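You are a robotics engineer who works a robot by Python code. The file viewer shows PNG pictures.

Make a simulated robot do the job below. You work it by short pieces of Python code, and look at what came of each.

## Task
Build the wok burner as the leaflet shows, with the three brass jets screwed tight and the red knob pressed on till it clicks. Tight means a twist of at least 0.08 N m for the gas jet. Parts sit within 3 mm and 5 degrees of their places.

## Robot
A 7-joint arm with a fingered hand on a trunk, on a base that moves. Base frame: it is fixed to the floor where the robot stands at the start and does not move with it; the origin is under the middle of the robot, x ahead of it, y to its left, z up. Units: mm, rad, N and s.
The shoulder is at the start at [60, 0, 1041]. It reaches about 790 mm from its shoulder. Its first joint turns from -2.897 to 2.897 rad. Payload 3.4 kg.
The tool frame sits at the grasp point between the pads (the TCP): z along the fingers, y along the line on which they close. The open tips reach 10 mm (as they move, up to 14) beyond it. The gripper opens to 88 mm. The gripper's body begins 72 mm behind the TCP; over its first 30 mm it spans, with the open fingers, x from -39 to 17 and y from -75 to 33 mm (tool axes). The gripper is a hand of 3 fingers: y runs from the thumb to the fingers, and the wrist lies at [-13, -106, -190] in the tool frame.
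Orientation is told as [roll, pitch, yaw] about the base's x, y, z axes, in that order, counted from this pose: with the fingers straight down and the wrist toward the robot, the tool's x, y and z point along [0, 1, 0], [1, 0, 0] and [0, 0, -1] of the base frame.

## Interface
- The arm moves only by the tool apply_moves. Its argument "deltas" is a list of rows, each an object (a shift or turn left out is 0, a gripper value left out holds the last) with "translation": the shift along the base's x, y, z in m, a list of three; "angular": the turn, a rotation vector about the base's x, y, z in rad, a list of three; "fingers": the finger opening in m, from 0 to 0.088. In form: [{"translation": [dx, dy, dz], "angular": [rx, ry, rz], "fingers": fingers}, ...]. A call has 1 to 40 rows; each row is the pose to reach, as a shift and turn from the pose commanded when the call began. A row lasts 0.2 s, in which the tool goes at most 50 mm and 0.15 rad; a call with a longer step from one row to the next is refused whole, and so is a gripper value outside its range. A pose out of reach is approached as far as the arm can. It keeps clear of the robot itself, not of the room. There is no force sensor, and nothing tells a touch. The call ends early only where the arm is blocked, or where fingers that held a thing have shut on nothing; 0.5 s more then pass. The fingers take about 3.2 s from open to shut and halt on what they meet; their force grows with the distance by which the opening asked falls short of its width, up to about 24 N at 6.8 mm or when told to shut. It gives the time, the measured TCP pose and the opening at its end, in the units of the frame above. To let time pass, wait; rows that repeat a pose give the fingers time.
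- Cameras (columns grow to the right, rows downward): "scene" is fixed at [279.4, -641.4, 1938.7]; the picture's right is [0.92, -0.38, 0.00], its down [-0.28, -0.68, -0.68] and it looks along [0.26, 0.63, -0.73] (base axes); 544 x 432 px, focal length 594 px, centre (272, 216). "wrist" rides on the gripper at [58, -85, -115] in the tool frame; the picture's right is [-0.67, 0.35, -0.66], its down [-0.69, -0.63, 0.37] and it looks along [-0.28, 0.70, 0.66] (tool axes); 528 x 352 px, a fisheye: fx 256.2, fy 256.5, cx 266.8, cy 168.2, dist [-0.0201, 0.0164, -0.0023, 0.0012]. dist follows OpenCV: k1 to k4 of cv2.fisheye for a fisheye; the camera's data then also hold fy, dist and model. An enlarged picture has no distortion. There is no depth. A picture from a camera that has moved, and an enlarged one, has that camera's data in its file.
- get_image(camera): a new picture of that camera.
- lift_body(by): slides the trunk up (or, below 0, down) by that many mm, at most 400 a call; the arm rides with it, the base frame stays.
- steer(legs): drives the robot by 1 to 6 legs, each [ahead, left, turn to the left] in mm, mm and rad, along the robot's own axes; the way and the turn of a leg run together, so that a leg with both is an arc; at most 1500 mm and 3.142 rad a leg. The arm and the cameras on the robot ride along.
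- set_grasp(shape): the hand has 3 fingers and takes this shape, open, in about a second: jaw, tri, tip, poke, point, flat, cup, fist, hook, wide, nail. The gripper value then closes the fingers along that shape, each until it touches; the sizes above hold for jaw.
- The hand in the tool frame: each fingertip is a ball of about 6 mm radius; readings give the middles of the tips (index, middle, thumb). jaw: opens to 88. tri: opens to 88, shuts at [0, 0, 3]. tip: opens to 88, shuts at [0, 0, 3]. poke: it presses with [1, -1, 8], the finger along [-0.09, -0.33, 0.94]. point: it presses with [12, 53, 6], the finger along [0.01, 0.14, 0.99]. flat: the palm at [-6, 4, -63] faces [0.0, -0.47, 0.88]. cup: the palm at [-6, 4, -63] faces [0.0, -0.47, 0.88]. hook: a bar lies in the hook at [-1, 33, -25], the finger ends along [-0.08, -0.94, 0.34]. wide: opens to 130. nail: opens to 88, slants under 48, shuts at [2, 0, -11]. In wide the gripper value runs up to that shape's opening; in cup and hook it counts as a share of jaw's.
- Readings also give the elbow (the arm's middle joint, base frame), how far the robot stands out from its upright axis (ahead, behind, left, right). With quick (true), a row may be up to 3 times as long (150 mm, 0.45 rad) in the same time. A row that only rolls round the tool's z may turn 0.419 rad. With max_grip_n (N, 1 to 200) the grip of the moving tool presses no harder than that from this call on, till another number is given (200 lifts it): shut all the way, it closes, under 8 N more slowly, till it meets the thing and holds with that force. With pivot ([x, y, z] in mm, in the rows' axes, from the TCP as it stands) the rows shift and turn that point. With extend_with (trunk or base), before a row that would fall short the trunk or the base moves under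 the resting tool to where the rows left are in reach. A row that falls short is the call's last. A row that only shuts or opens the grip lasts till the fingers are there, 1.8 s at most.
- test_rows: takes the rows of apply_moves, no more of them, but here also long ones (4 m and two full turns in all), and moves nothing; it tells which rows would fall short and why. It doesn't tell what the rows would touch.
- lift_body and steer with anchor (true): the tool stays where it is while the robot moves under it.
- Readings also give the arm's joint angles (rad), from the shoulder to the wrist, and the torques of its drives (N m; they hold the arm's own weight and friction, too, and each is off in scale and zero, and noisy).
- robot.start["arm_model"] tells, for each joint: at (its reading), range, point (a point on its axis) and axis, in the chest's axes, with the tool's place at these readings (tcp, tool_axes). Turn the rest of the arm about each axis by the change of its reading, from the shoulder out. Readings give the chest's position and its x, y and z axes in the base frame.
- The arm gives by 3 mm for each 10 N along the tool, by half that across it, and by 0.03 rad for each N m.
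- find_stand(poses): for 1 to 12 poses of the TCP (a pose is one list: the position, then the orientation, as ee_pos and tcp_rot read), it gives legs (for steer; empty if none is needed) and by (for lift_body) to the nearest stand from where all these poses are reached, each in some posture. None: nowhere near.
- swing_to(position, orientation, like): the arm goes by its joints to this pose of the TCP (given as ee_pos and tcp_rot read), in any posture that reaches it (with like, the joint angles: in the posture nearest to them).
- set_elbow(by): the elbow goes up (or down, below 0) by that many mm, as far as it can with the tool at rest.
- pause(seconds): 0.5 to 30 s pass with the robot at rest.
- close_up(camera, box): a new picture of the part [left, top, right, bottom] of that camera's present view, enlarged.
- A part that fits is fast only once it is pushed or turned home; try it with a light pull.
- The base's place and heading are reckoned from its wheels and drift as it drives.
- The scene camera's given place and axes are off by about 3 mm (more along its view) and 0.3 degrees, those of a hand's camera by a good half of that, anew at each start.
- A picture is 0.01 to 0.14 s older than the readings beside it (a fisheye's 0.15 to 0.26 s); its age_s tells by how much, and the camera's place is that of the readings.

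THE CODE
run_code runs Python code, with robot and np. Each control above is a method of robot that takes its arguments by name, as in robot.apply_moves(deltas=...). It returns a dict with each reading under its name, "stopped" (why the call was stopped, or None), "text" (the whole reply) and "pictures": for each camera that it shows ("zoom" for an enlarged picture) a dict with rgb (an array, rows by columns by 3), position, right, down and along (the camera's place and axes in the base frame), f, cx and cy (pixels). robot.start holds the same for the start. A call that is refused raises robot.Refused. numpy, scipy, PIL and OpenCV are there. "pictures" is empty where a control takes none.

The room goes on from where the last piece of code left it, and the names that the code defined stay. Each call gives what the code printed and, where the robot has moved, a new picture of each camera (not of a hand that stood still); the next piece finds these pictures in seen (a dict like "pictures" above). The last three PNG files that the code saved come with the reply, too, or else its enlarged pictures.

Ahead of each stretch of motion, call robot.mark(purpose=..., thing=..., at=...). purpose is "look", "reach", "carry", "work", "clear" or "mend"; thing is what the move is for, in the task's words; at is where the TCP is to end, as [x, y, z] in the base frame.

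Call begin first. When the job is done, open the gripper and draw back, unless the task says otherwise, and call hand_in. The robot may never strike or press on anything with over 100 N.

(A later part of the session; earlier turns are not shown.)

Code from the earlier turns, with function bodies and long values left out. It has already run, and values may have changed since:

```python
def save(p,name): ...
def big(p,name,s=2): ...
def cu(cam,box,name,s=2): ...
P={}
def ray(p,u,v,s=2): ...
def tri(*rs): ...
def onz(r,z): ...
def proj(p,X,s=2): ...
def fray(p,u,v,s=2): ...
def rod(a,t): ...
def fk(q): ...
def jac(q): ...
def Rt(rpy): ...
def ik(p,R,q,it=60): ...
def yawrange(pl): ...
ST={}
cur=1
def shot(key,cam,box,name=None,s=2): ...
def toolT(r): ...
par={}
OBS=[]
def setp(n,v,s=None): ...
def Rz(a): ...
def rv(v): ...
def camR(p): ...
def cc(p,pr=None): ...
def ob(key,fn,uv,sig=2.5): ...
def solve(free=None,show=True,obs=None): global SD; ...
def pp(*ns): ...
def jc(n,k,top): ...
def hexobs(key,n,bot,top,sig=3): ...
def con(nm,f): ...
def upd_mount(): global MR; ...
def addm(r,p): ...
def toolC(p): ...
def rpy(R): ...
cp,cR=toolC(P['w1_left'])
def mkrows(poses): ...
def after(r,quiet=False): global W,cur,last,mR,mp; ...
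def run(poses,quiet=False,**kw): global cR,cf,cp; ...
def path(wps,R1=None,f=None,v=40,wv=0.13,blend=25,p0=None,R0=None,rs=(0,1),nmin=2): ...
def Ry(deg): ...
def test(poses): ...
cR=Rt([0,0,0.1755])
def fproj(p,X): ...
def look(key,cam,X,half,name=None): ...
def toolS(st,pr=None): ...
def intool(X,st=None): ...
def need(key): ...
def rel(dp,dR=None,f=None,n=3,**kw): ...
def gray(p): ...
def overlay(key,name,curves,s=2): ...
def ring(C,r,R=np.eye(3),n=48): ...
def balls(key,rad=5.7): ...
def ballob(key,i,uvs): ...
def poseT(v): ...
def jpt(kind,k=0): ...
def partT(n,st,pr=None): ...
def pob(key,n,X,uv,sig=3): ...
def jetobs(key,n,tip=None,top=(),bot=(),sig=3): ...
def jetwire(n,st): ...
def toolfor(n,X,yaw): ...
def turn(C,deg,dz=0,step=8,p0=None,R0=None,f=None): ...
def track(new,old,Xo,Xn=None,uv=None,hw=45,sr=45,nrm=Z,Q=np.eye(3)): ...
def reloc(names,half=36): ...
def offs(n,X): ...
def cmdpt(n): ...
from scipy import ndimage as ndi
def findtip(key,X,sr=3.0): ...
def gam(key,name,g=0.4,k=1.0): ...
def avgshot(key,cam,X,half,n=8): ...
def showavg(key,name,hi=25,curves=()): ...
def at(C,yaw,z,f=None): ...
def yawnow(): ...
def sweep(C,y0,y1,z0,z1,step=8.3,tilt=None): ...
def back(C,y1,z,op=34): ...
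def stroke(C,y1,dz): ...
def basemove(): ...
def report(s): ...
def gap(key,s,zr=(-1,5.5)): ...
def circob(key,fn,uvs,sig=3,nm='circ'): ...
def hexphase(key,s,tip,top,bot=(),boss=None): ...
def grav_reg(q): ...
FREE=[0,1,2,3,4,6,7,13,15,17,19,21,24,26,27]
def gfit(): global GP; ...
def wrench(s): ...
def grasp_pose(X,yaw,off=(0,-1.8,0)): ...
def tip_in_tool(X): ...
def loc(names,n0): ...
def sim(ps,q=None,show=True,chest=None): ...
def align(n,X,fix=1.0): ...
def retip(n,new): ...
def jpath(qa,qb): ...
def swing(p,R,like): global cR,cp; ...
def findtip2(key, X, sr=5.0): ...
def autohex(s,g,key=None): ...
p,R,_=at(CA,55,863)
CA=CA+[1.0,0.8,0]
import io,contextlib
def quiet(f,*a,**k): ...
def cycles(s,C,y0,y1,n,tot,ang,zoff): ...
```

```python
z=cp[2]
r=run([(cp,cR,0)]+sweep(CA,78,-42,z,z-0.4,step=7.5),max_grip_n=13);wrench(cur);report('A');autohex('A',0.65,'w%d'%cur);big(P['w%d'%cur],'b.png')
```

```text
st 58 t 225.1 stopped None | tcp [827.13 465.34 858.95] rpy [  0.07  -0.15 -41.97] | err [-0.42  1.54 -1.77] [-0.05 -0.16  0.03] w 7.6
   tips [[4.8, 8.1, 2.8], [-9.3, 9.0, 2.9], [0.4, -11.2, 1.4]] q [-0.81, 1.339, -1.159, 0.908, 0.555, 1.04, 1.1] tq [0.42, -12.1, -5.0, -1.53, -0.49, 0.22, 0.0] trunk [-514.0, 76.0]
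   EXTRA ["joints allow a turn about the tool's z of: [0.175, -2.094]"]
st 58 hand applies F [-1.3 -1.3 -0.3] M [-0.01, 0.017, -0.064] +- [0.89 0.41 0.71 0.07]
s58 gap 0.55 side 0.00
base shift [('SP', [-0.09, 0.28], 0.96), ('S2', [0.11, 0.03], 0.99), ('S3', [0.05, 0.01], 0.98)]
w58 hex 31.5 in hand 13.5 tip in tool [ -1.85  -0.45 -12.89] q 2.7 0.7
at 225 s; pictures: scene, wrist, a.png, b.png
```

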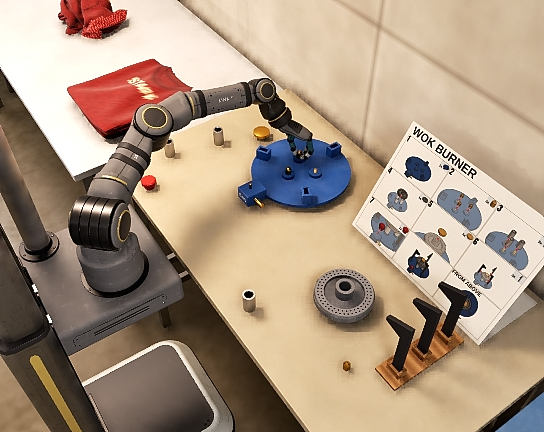

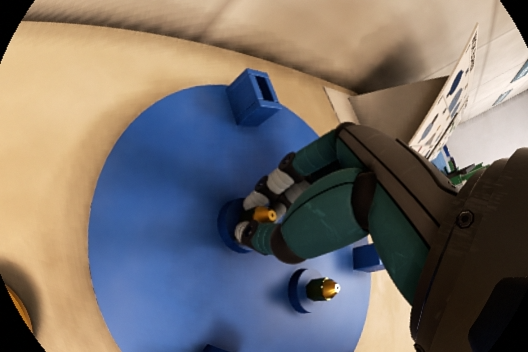

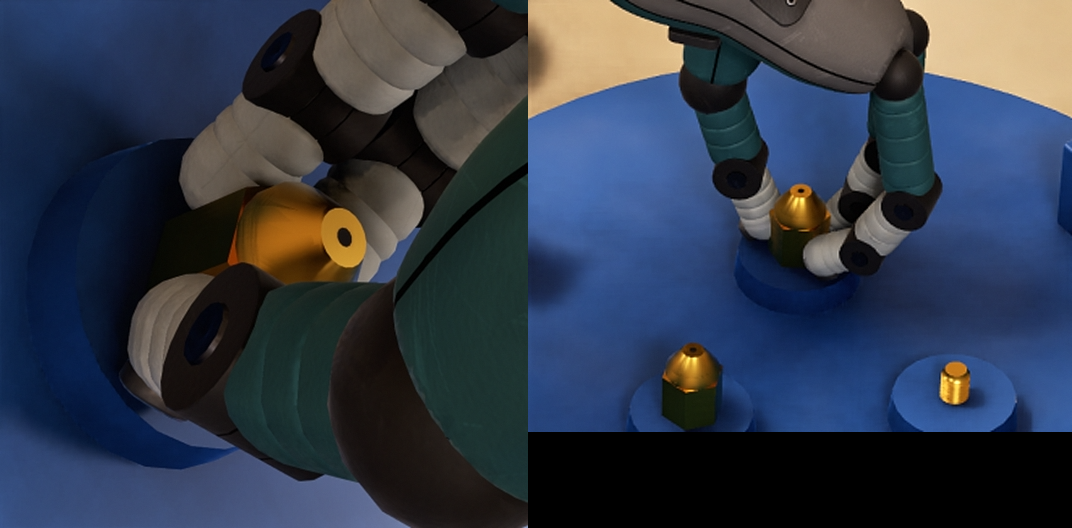

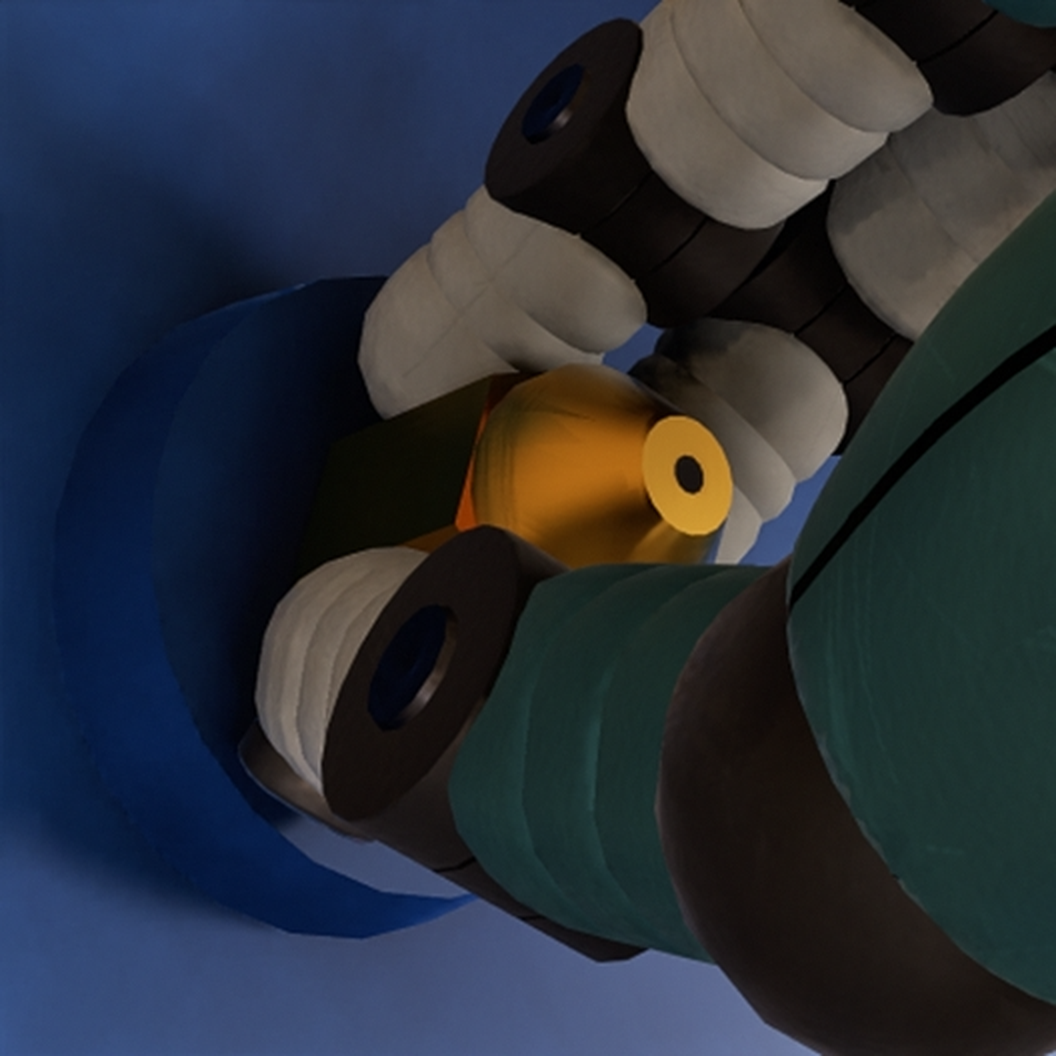

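```python
r=run(back(CA,18,860.6,35));FREE.append(cur);autohex('A',0.6)
r=run([(cp,cR,0)]+sweep(CA,18,-24,860.6,860.5,step=4.7),max_grip_n=16);gfit();wrench(cur);report('A');autohex('A',0.5,'w%d'%cur);big(P['w%d'%cur],'b.png')
```

```text
st 59 t 228.8 stopped None | tcp [825.53 465.56 859.57] rpy [-0.22 -0.1  18.07] | err [-1.04  1.55 -1.03] [-0.18 -0.16  0.07] w 34.6
   tips [[4.6, 23.4, 4.4], [-10.1, 23.4, 2.6], [-0.3, -24.3, 2.7]] q [-0.459, 0.845, -0.408, 1.365, 0.614, 0.375, -0.368] tq [0.09, -12.87, -1.81, -4.57, 0.11, -0.35, -0.01] trunk [-514.0, 76.0]
   EXTRA ["joints allow a turn about the tool's z of: [1.222, -1.222]"]
w59 hex 32.0 in hand 13.9 tip in tool [ -2.22   1.12 -12.2 ] q 2.5 3.3
st 60 t 232.7 stopped None | tcp [826.54 471.12 859.25] rpy [  0.28  -0.09 -23.54] | err [-0.74  7.15 -1.25] [ 0.22 -0.19  0.46] w 5.6
   tips [[5.0, 0.6, 1.3], [-9.7, 12.9, 4.2], [1.5, -7.1, 1.2]] q [-0.862, 1.194, -1.038, 1.154, 0.564, 0.742, 0.724] tq [5.86, -9.85, -8.39, 2.07, -1.96, 1.46, -0.27] trunk [-514.0, 76.0]
   EXTRA ["joints allow a turn about the tool's z of: [0.524, -1.92]"]
res [0.26, 0.325, 0.143, 0.171, 0.042, 0.079, 0.031]
st 60 hand applies F [ -4.6 -12.2   1.8] M [-0.016, 0.036, -0.126] +- [0.99 0.41 0.78 0.07]
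s60 gap 0.45 side 0.05
base shift [('SP', [-0.07, 0.29], 0.95), ('S2', [0.11, 0.03], 0.99), ('S3', [0.04, -0.01], 0.96)]
w60 hex 10.5 in hand 34.0 tip in tool [ -7.31   3.25 -12.47] q 3.1 0.3
at 233 s; pictures: scene, wrist, a.png, b.png
```

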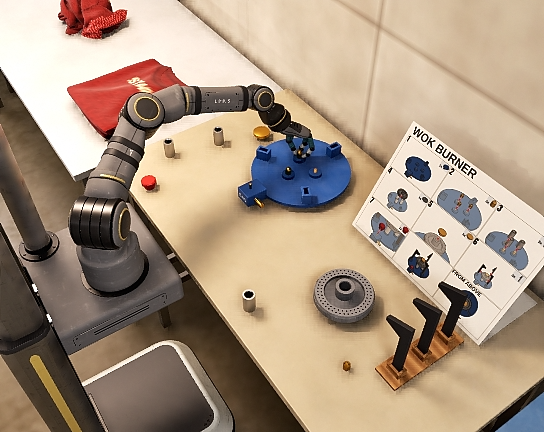

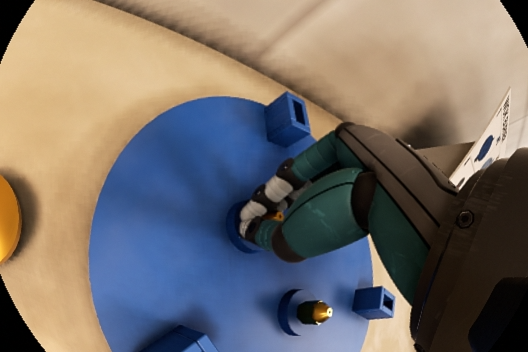

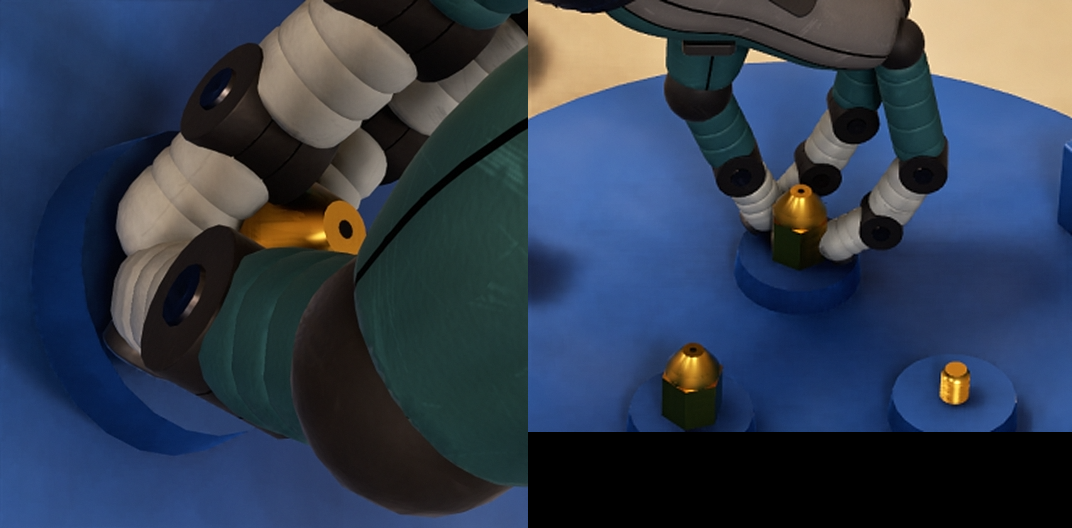

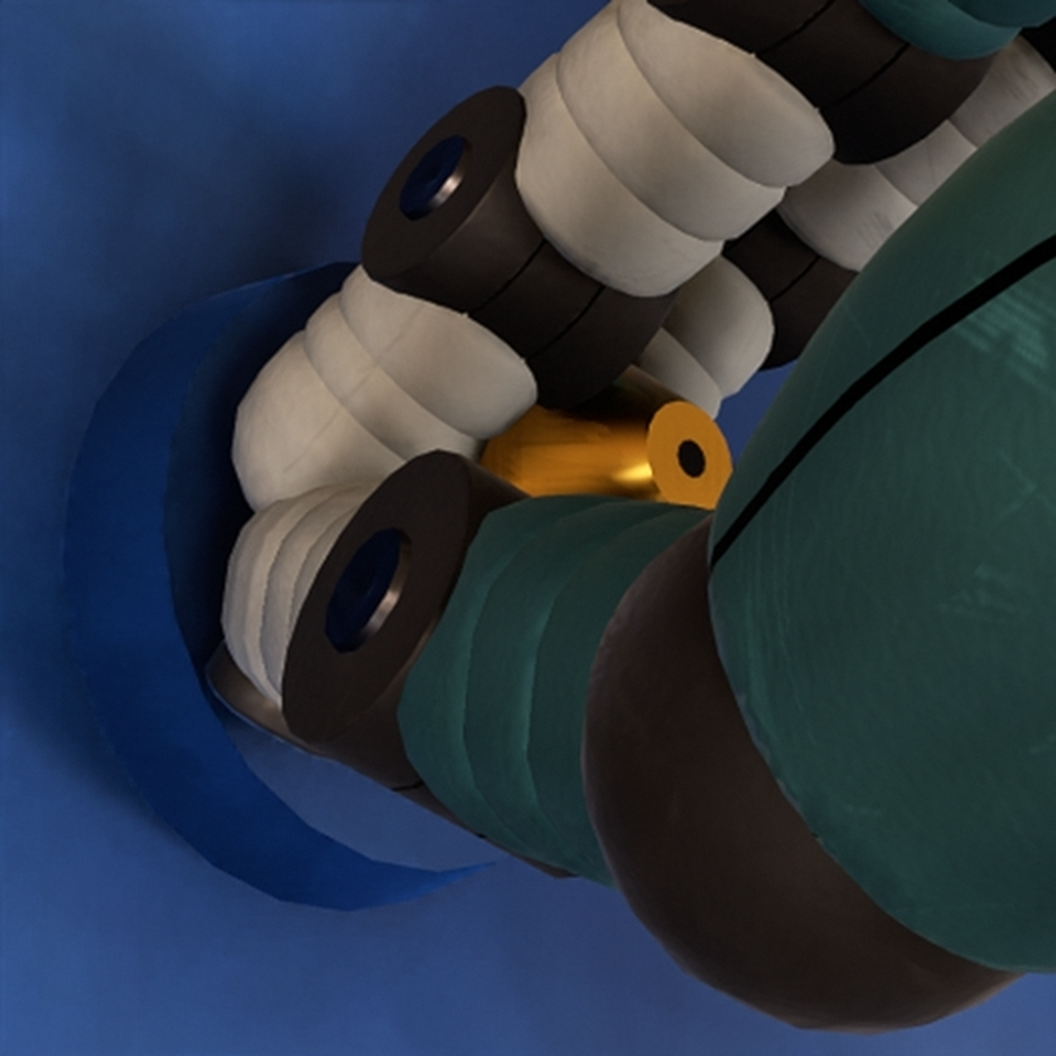

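```python
robot.mark(purpose='mend',thing='brass jet',at=[float(x) for x in par['A']])
r=run([(cp,cR,34)]);FREE.append(cur);autohex('A',0.5);big(P['w%d'%cur],'b.png')
```

```text
st 61 t 233.9 stopped None | tcp [826.62 464.11 859.88] rpy [ -0.07   0.06 -24.06] | err [-0.66  0.14 -0.62] [-0.04  0.08 -0.06] w 34.3
   tips [[4.7, 24.6, 3.3], [-9.2, 22.8, 3.4], [0.4, -23.5, 3.0]] q [-0.862, 1.194, -1.04, 1.159, 0.562, 0.744, 0.726] tq [-0.19, -12.35, -5.22, -2.81, -0.21, -0.39, 0.04] trunk [-514.0, 76.0]
   EXTRA ["joints allow a turn about the tool's z of: [0.524, -1.92]"]
w61 hex 6.5 in hand 30.6 tip in tool [ -1.37   0.72 -11.8 ] q 3.0 3.2
at 234 s; pictures: scene, wrist, b.png
```

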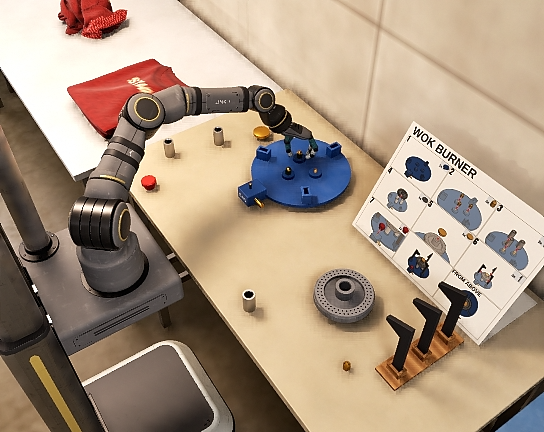

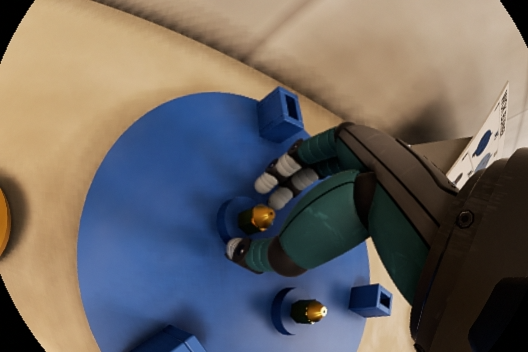

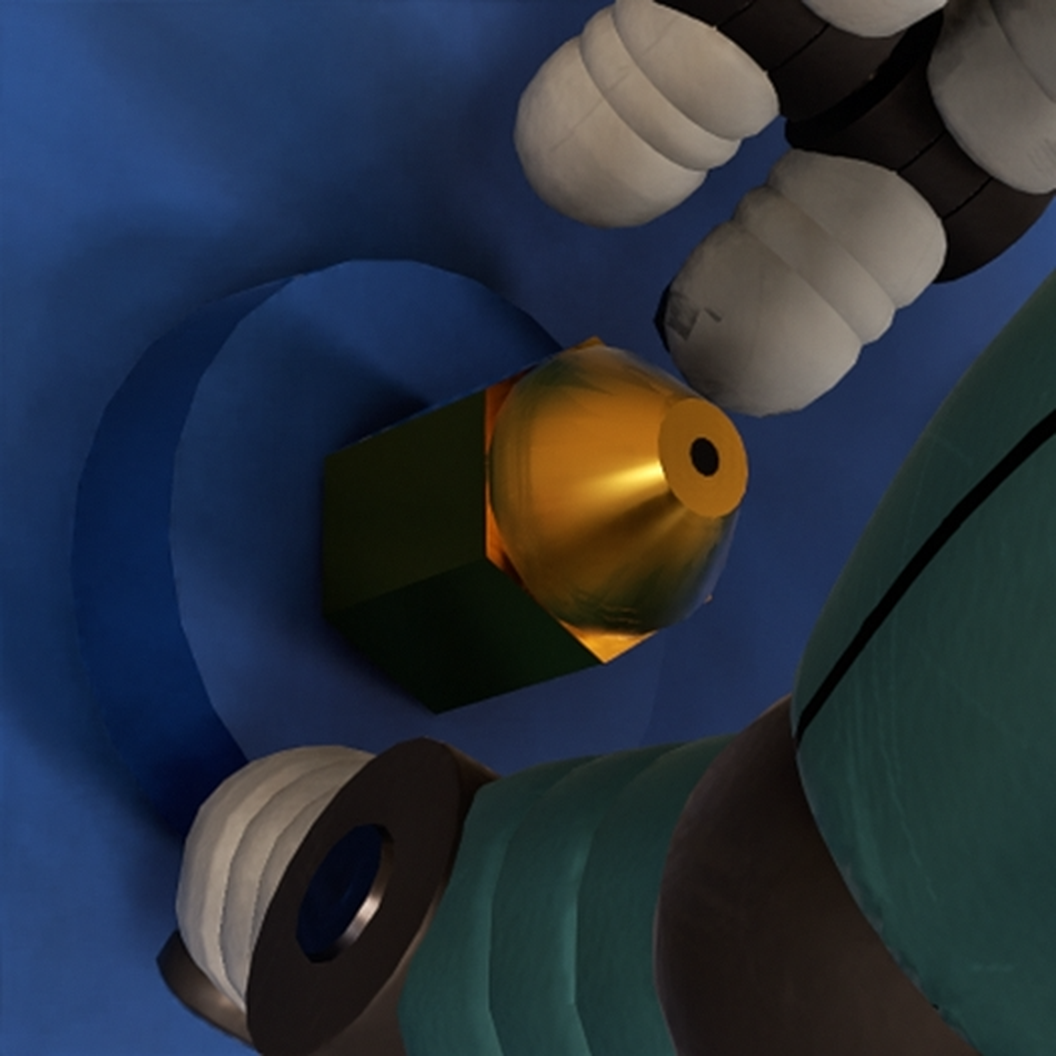

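```python
GO=np.array([0,0.8,0])
robot.mark(purpose='work',thing='brass jet',at=[float(x) for x in par['A']])
p,R,_=at(CA,-18,860.8)
r=run([(p,R,None),(p,R,None),(p,R,0)]+sweep(CA,-18,-47,860.8,860.8,step=4.2),max_grip_n=15);gfit();wrench(cur);report('A');autohex('A',0.5,'w%d'%cur);big(P['w%d'%cur],'b.png')
def tres(s): print(s,(np.array(ST[s]['joint torques'])-grav_reg(np.array(ST[s]['joint angles']))@GP).round(2))
for s in (44,46,48,50,52,54,56,58,60,61,62): tres(s)
```

```text
st 62 t 238.3 stopped None | tcp [826.76 463.15 860.7 ] rpy [ -0.2   -0.2  -46.86] | err [ 0.48  0.64 -0.1 ] [-0.28  0.01  0.14] w 8.4
   tips [[6.5, 9.5, 3.9], [-8.7, 7.4, 3.0], [-1.7, -10.3, 2.8]] q [-0.775, 1.358, -1.152, 0.826, 0.518, 1.127, 1.204] tq [1.22, -13.89, -6.2, -2.32, -0.88, -0.61, 0.21] trunk [-514.0, 76.0]
   EXTRA ["joints allow a turn about the tool's z of: [0.175, -2.269]"]
res [0.256, 0.323, 0.142, 0.169, 0.041, 0.078, 0.031]
st 62 hand applies F [ 2.8 -0.9  2.1] M [-0.027, 0.008, -0.157] +- [0.87 0.42 0.7  0.07]
s62 gap 0.45 side 0.05
base shift [('SP', [-0.09, 0.27], 0.95), ('S2', [0.11, 0.03], 0.99), ('S3', [0.05, 0.01], 0.98)]
w62 hex 6.5 in hand 53.4 tip in tool [ -0.11   1.13 -10.98] q 2.9 1.0
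44 [ 1.23 -0.71 -1.9   0.67 -0.76  0.44 -0.02]
46 [-0.03 -0.42 -0.4  -0.44 -0.02  0.27  0.05]
48 [ 0.2  -1.68 -1.74 -1.61 -0.05 -1.11  0.23]
50 [-0.73 -0.09  0.4  -1.02  0.37 -0.24  0.12]
52 [ 1.22  0.22 -1.02  1.11 -0.6   1.14 -0.11]
54 [ 0.89  1.27  0.01  1.06 -0.25  1.01 -0.07]
56 [-0.13 -0.15 -0.02 -0.01 -0.08  0.6   0.  ]
58 [ 0.64  0.91 -0.06  0.57 -0.12  0.52 -0.02]
60 [ 6.08  2.42 -3.34  4.87 -1.74  1.86 -0.29]
61 [ 0.03 -0.12 -0.15 -0.02  0.01  0.01  0.02]
62 [ 1.44 -0.64 -1.53 -0.23 -0.47 -0.36  0.2 ]
at 238 s; pictures: scene, wrist, a.png, b.png
```

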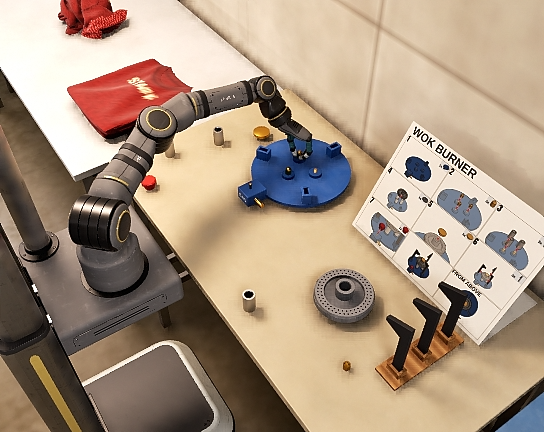

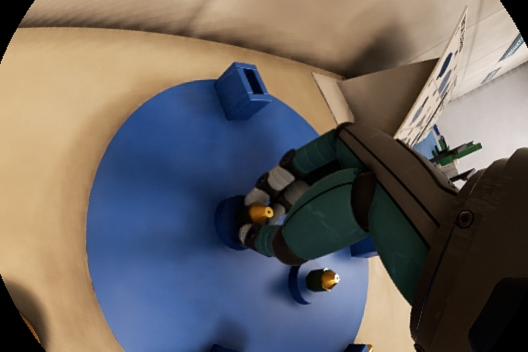

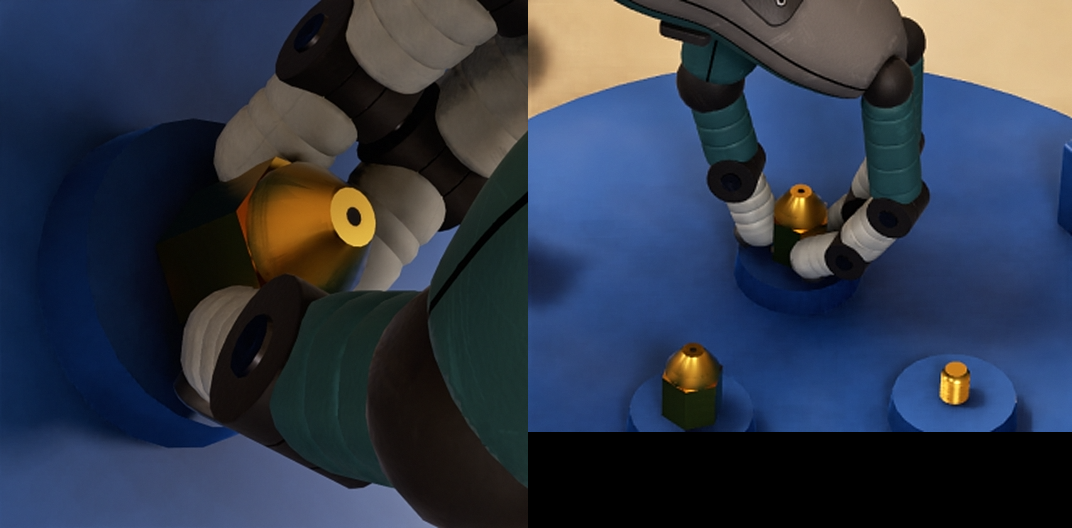

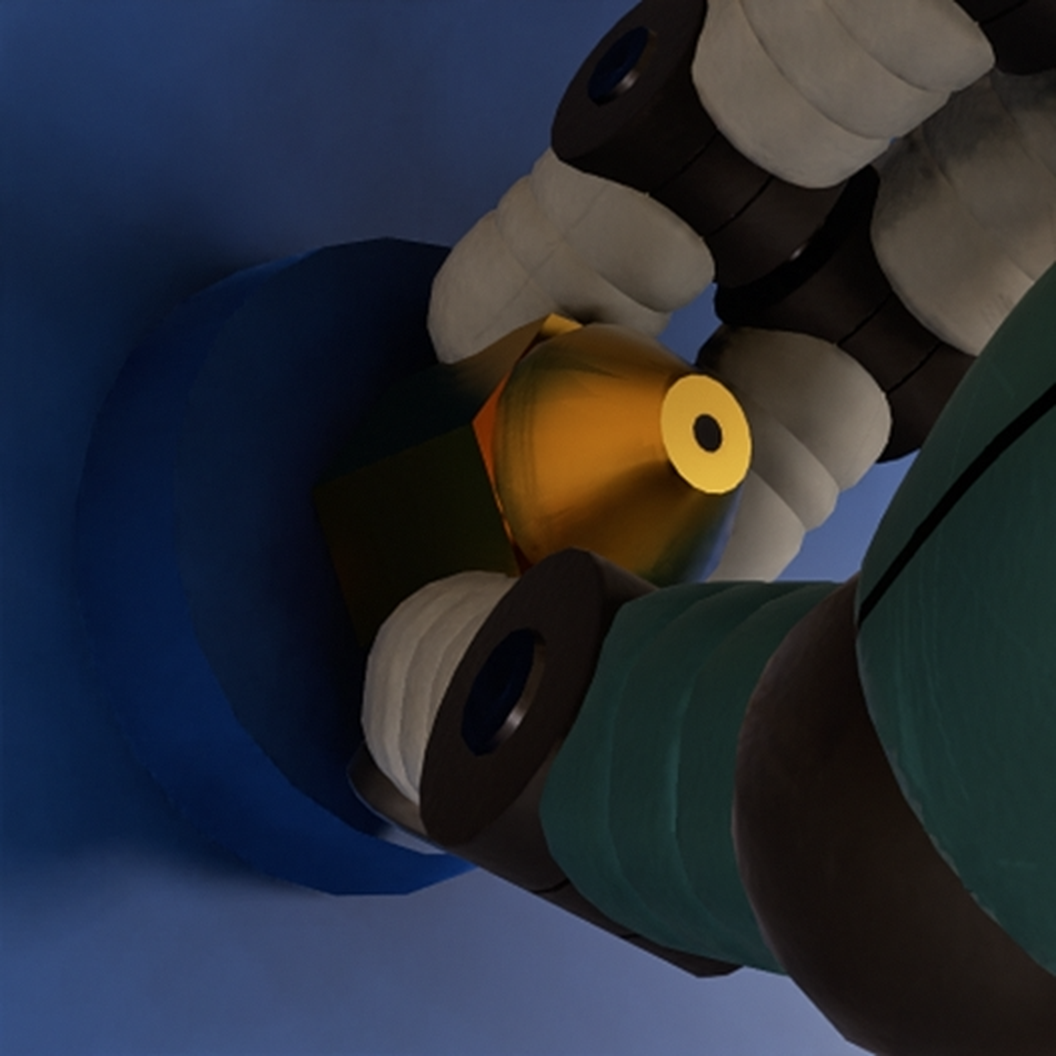

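```python
CO=np.array([0.,0.5,0.])
g,R1=grasp_pose(par['J3']+[0,0,14],-33,(0,-0.3,0))
robot.mark(purpose='clear',thing='brass jet',at=[float(x) for x in cp+[0,0,60]])
r=run([(cp,cR,34)]);FREE.append(cur);autohex('A',0.5);tres(cur)
robot.mark(purpose='reach',thing='brass jet',at=[float(x) for x in par['J3']-[0,0,11]])
ps=path([cp+[0,0,70],g+[0,0,70],g],R1,blend=45,rs=(0.08,0.9));test(ps)
r=run(ps);FREE.append(cur)
look('w%d'%cur,'wrist',par['J3']+[0,0,0],45,'a.png');look('s%d'%cur,'scene',par['J3']+[0,0,5],30,'b.png');print(cur)
print(fproj(W,[par[n] for n in ('H','T3')]))
```

```text
st 63 t 239.7 stopped None | tcp [827.62 463.34 860.19] rpy [ -0.21  -0.18 -46.93] | err [ 1.33  0.83 -0.61] [-0.28  0.03  0.07] w 34.2
   tips [[4.7, 22.9, 2.8], [-8.8, 22.0, 2.9], [0.9, -24.1, 1.8]] q [-0.771, 1.358, -1.152, 0.822, 0.518, 1.131, 1.206] tq [-0.41, -13.45, -4.7, -1.99, -0.41, -0.23, 0.05] trunk [-514.0, 76.0]
   EXTRA ["joints allow a turn about the tool's z of: [0.175, -2.269]"]
w63 hex 6.5 in hand 53.4 tip in tool [  0.28  -0.57 -11.5 ] q 3.0 2.7
63 [-0.19 -0.19 -0.04  0.1  -0.    0.02  0.04]
every row is in reach
fingertips at the last pose, as now bent (base frame): [[677.0, -149.0, 852.0], [669.0, -160.0, 852.0], [635.0, -127.0, 853.0]]
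st 64 t 244.4 stopped None | tcp [ 657.23 -139.33  854.66] rpy [  0.24  -0.13 -33.21] | err [ 1.8   0.99 -0.67] [ 0.13 -0.24 -0.21] w 34.6
   tips [[4.7, 22.9, 2.8], [-8.8, 22.0, 2.9], [0.9, -24.1, 1.8]] q [0.768, 0.703, -0.36, 1.616, 1.108, 0.403, -1.164] tq [0.05, -11.23, -1.39, -3.93, 0.2, -0.25, -0.02] trunk [-514.0, 76.0]
   EXTRA ["joints allow a turn about the tool's z of: [1.92, -1.396]"]
64
[[  40.72   14.66]
 [-212.89  463.62]]
at 244 s; pictures: scene, wrist, a.png, b.png
```

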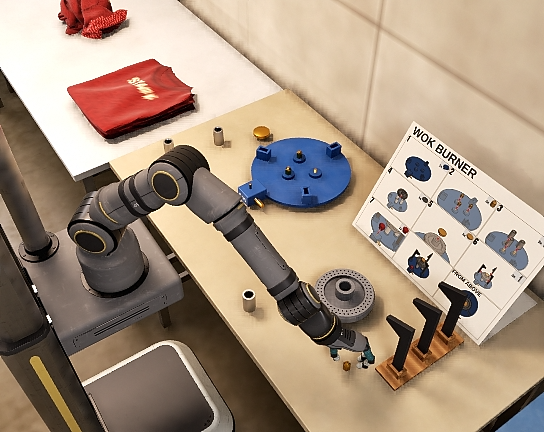

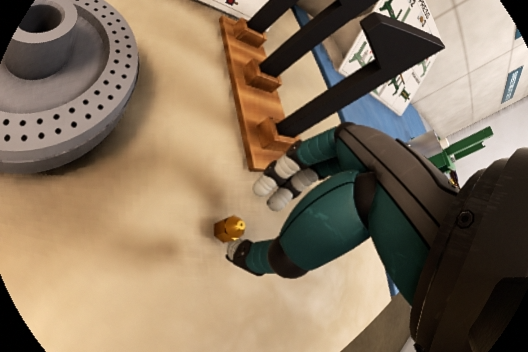

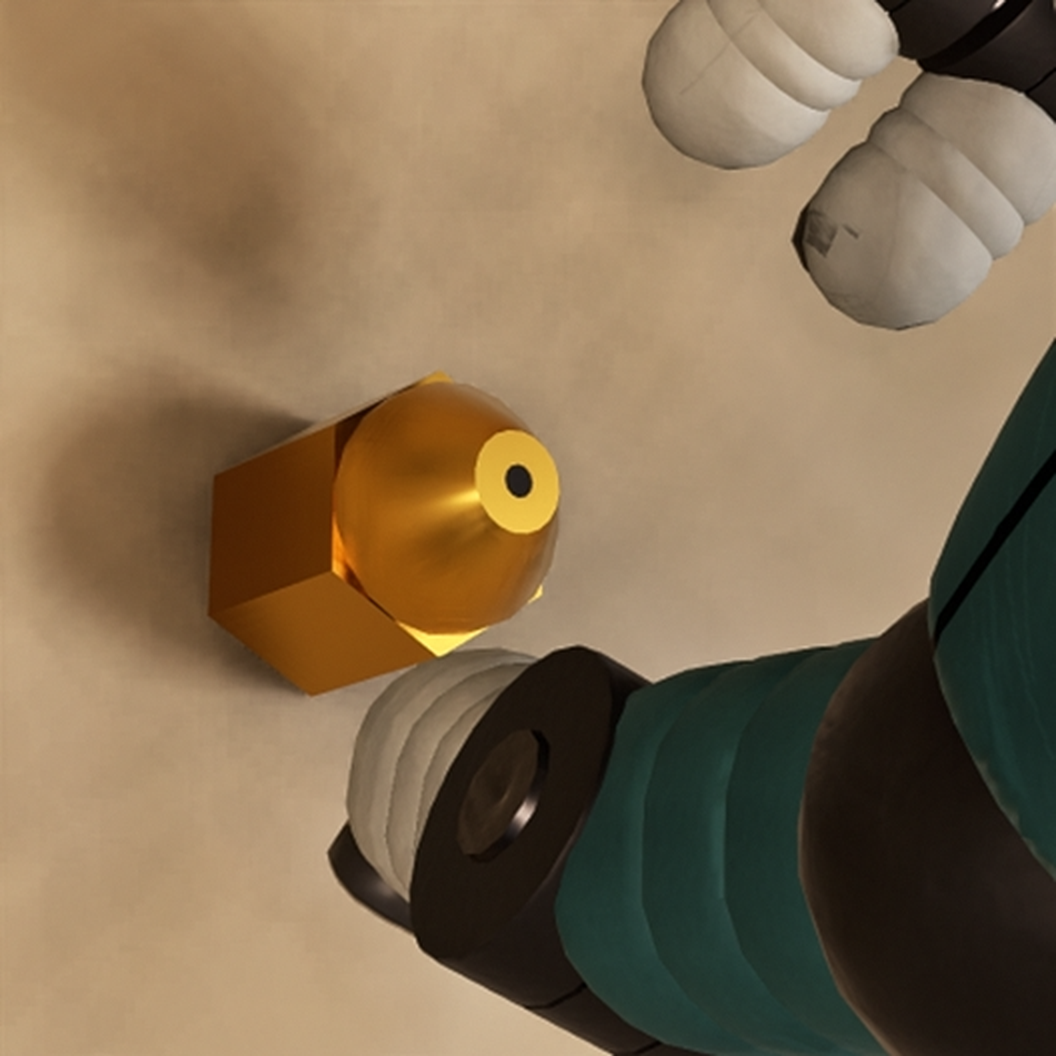

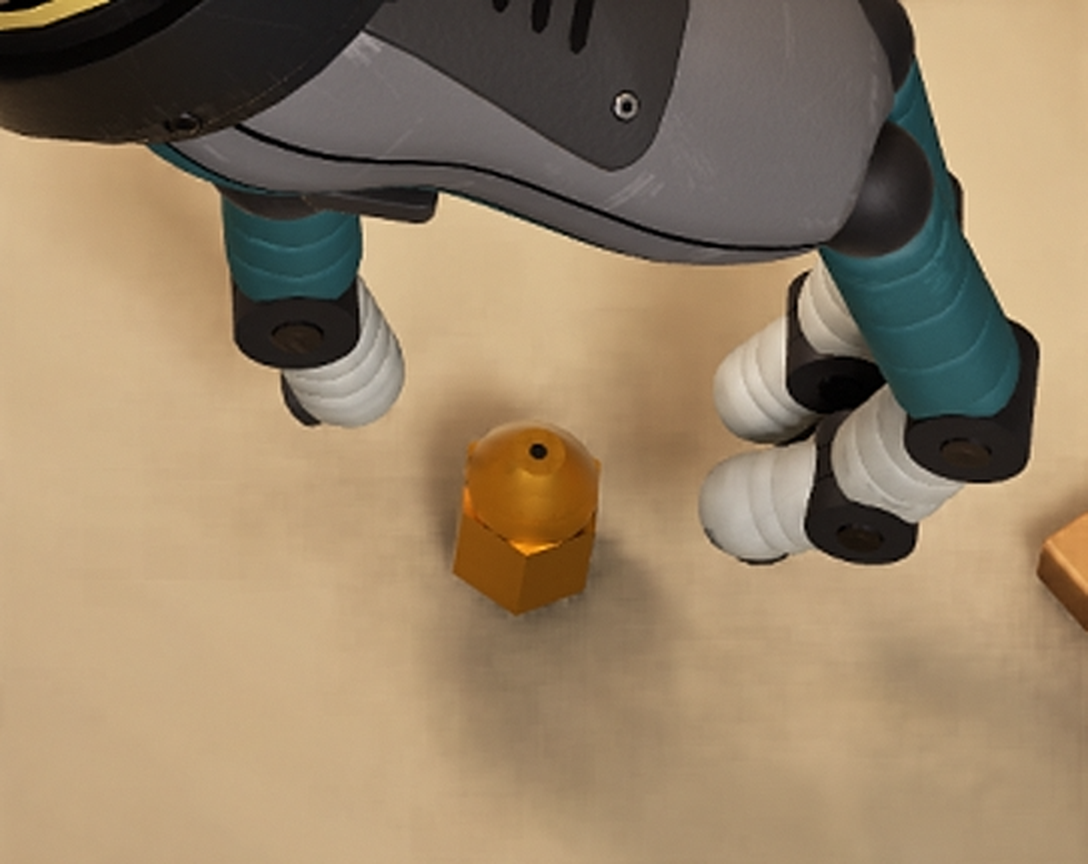

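```python
shot('w64_sup','wrist',[235,0,455,175]);shot('w64_rack','wrist',[235,55,325,160]);shot('w64_top','wrist',[350,0,455,100])
n0=len(OBS)
ob('w64','J3',(518,481));ob('s64','J3',(538,451))
hexobs('w64','J3',[(214,476),(208,614),(311,695)],[(441,371),(336,424),(332,572),(439,656),(543,595)],3)
ballob('s64',0,[(713,392),(722,422),(750,441),(725,358)])
ballob('s64',1,[(698,505),(708,538),(735,558),(712,470)])
loc(['n64'],n0);pp('n64');print(intool(par['J3']))
d=toolS(cur)[1]@(intool(par['J3'])-np.array([-1.3,0,-11]))
r=run(path([cp+d*[1,1,0.35],cp+d],nmin=5,blend=6));FREE.append(cur)
x,uv=tip_in_tool(par['J3']);print(x,uv);big(P['w%d'%cur],'c.png')
if abs(x[0]+1.3)<1.3 and abs(x[1])<2.5 and abs(x[2]+11)<1.6:
    r=run([(cp,cR,0)],max_grip_n=11)
    look('w%d'%cur,'wrist',mp,40,'a.png');look('s%d'%cur,'scene',mp,25,'b.png')
print(cur)
```

```text
rms 0.73 bad []
n64 [-0.664, -1.196, 0.813, -0.001, 0.0, -0.001] +- [0.235, 0.215, 0.241, 0.001, 0.001, 0.001]
[-0.22 -1.39 14.23]
st 65 t 246.1 stopped None | tcp [ 655.26 -139.36  829.89] rpy [  0.13  -0.15 -33.27] | err [ 0.29 -0.74 -0.2 ] [ 0.03 -0.2  -0.27] w 34.6
   tips [[4.7, 22.9, 2.8], [-8.8, 22.0, 2.9], [0.9, -24.1, 1.8]] q [0.827, 0.745, -0.279, 1.625, 1.187, 0.346, -1.272] tq [-0.39, -11.27, -1.14, -4.06, 0.17, -0.14, 0.01] trunk [-514.0, 76.0]
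   EXTRA ["joints allow a turn about the tool's z of: [2.094, -1.396]"]
[ -1.54   1.32 -11.44] [687.11 450.14]
st 66 t 248.1 stopped None | tcp [ 655.42 -139.22  829.97] rpy [  0.16  -0.16 -33.26] | err [ 0.45 -0.6  -0.12] [ 0.05 -0.22 -0.26] w 10.4
   tips [[5.9, 10.6, 3.2], [-10.7, 9.6, 3.4], [0.1, -11.7, 1.9]] q [0.827, 0.745, -0.279, 1.625, 1.187, 0.346, -1.272] tq [-0.29, -11.69, -1.36, -3.98, 0.09, -0.16, 0.01] trunk [-514.0, 76.0]
   EXTRA ["joints allow a turn about the tool's z of: [2.094, -1.396]"]
66
at 248 s; pictures: scene, wrist, c.png, a.png, b.png
```

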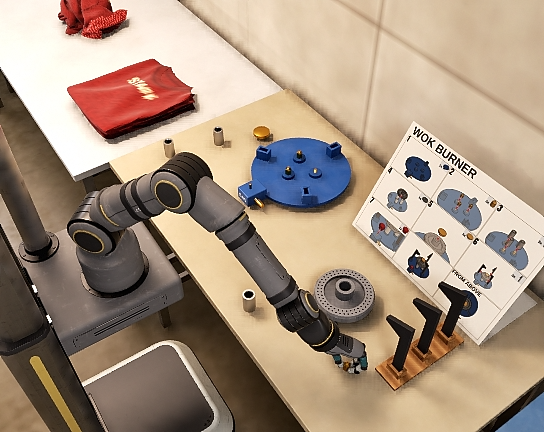

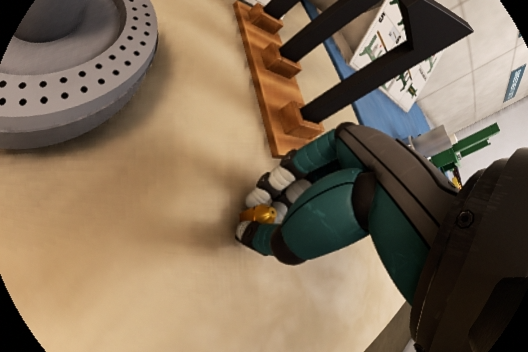

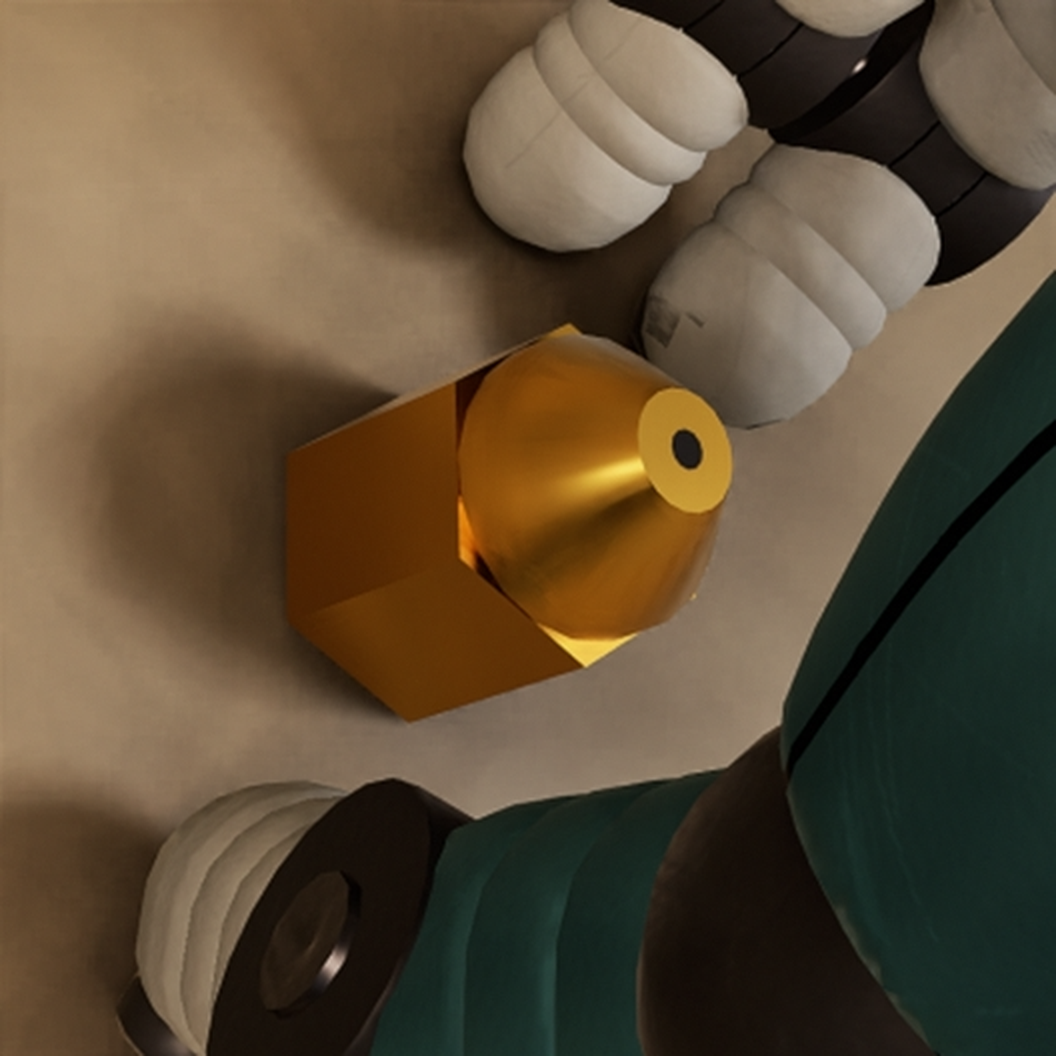

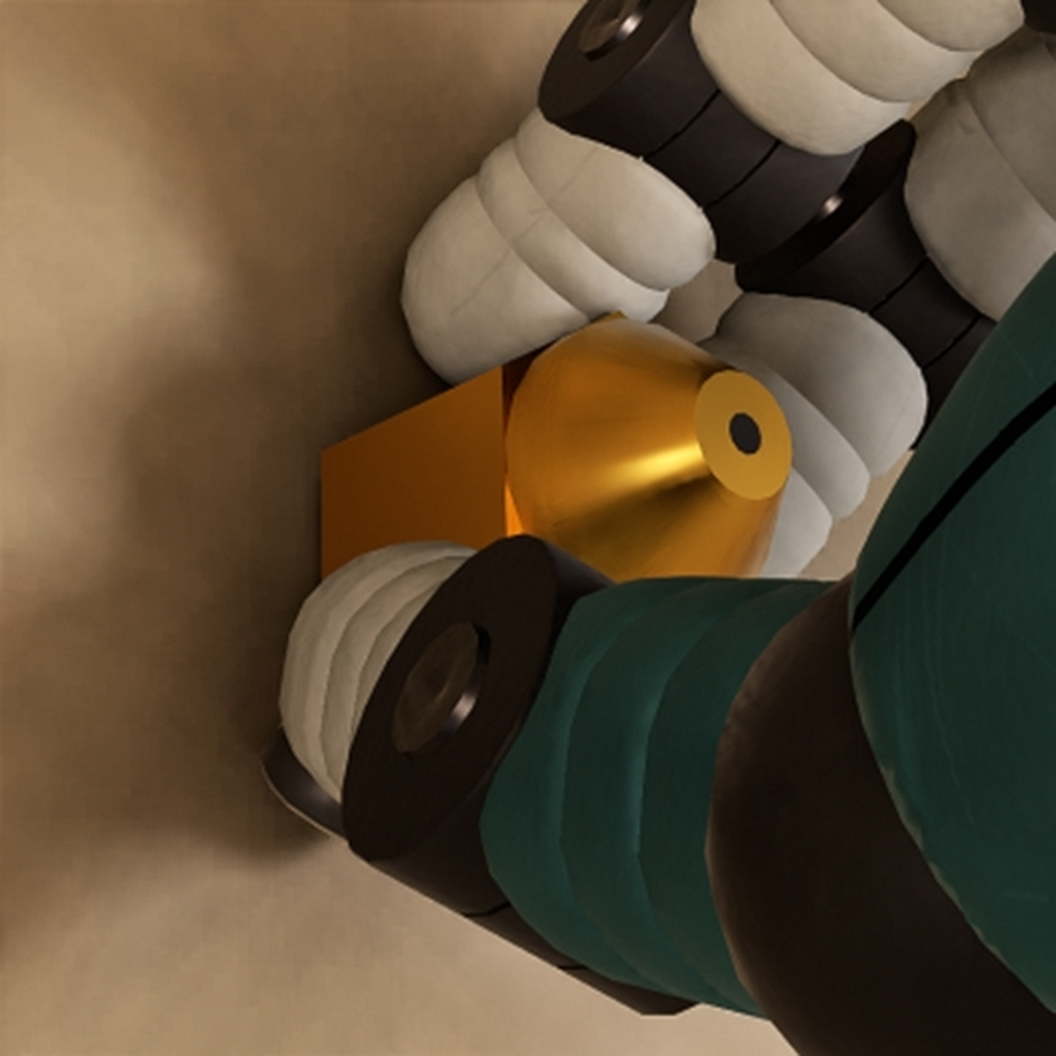

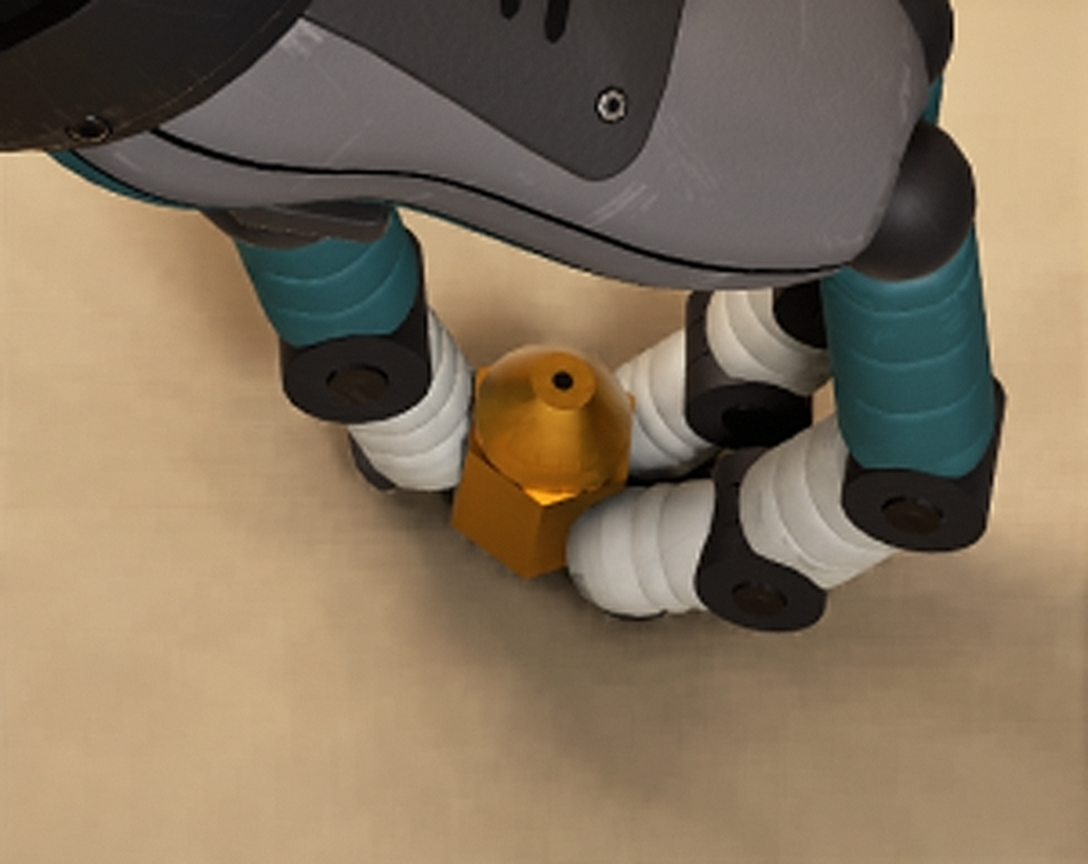

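```python
n0=len(OBS)
ob('w65','J3',(686,449))
hexobs('w65','J3',[(287,455),(288,620),(409,722)],[(569,323),(455,381),(459,557),(586,667),(698,598)],3)
setp('h_j3',[1,-1.5,-11,0,0,np.radians(32)],[5,5,5,0.3,0.3,1])
jetobs('w66','h_j3',(745,433),[(617,311),(501,366)],[(322,452)])
jetobs('s66','h_j3',(563,380),[(542,506),(466,454),(635,398),(479,371)],[(452,526),(528,577)])
con('same',lambda pr:np.r_[(toolS(65,pr)[0]-toolS(66,pr)[0])/0.3])
loc(['h_j3','n65','n66'],n0);pp('h_j3');print(np.degrees(par['h_j3'][3:]),partT('h_j3',66)[0])
assert abs(par['h_j3'][3:5]).max()<0.1
g,R1=toolfor('h_j3',par['C']+[0,0,13],78);g=g-CO
robot.mark(purpose='carry',thing='brass jet',at=[float(x) for x in g-[0,0,18]])
ps=path([cp+[0,0,90],g+[0,0,42],g],R1,blend=45,rs=(0.15,0.92));test(ps+[(g-[0,0,20],R1,None)]+turn(par['C'],-125,p0=g-[0,0,20],R0=R1,step=12))
r=run(ps);FREE.append(cur)
look('w%d'%cur,'wrist',par['C']+[0,0,12],48,'a.png');look('s%d'%cur,'scene',par['C']+[0,0,12],30,'b.png')
print(fproj(W,[par[n] for n in ('A','B','SP','CAP','T2','S1f')]))
```

```text
rms 0.44 bad []
h_j3 [0.661, -1.844, -9.44, -0.016, 0.037, 0.533] +- [0.275, 0.202, 0.346, 0.009, 0.008, 0.011]
[-0.9   2.12 30.55] [ 654.7  -140.66  819.85]
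every row is in reach
fingertips at the last pose, as now bent (base frame): [[853.0, 390.0, 859.0], [841.0, 380.0, 859.0], [834.0, 402.0, 859.0]]
st 67 t 252.9 stopped None | tcp [840.9  391.93 881.74] rpy [ 0.97 -2.05 78.03] | err [ 1.45  0.85 -0.08] [-0.06  0.09  0.05] w 10.0
   tips [[6.6, 9.9, 3.4], [-10.7, 9.6, 3.4], [-0.9, -11.3, 2.2]] q [0.143, 1.152, 0.061, 0.677, 0.651, 1.211, -1.51] tq [0.03, -14.79, 0.75, -4.55, 0.44, -0.08, -0.02] trunk [-514.0, 76.0]
   EXTRA ["joints allow a turn about the tool's z of: [2.443, 0.0]"]
[[244.35 140.97]
 [161.   143.42]
 [  5.48  45.07]
 [236.04  46.08]
 [182.5  -29.92]
 [184.3   49.6 ]]
at 253 s; pictures: scene, wrist, a.png, b.png
```

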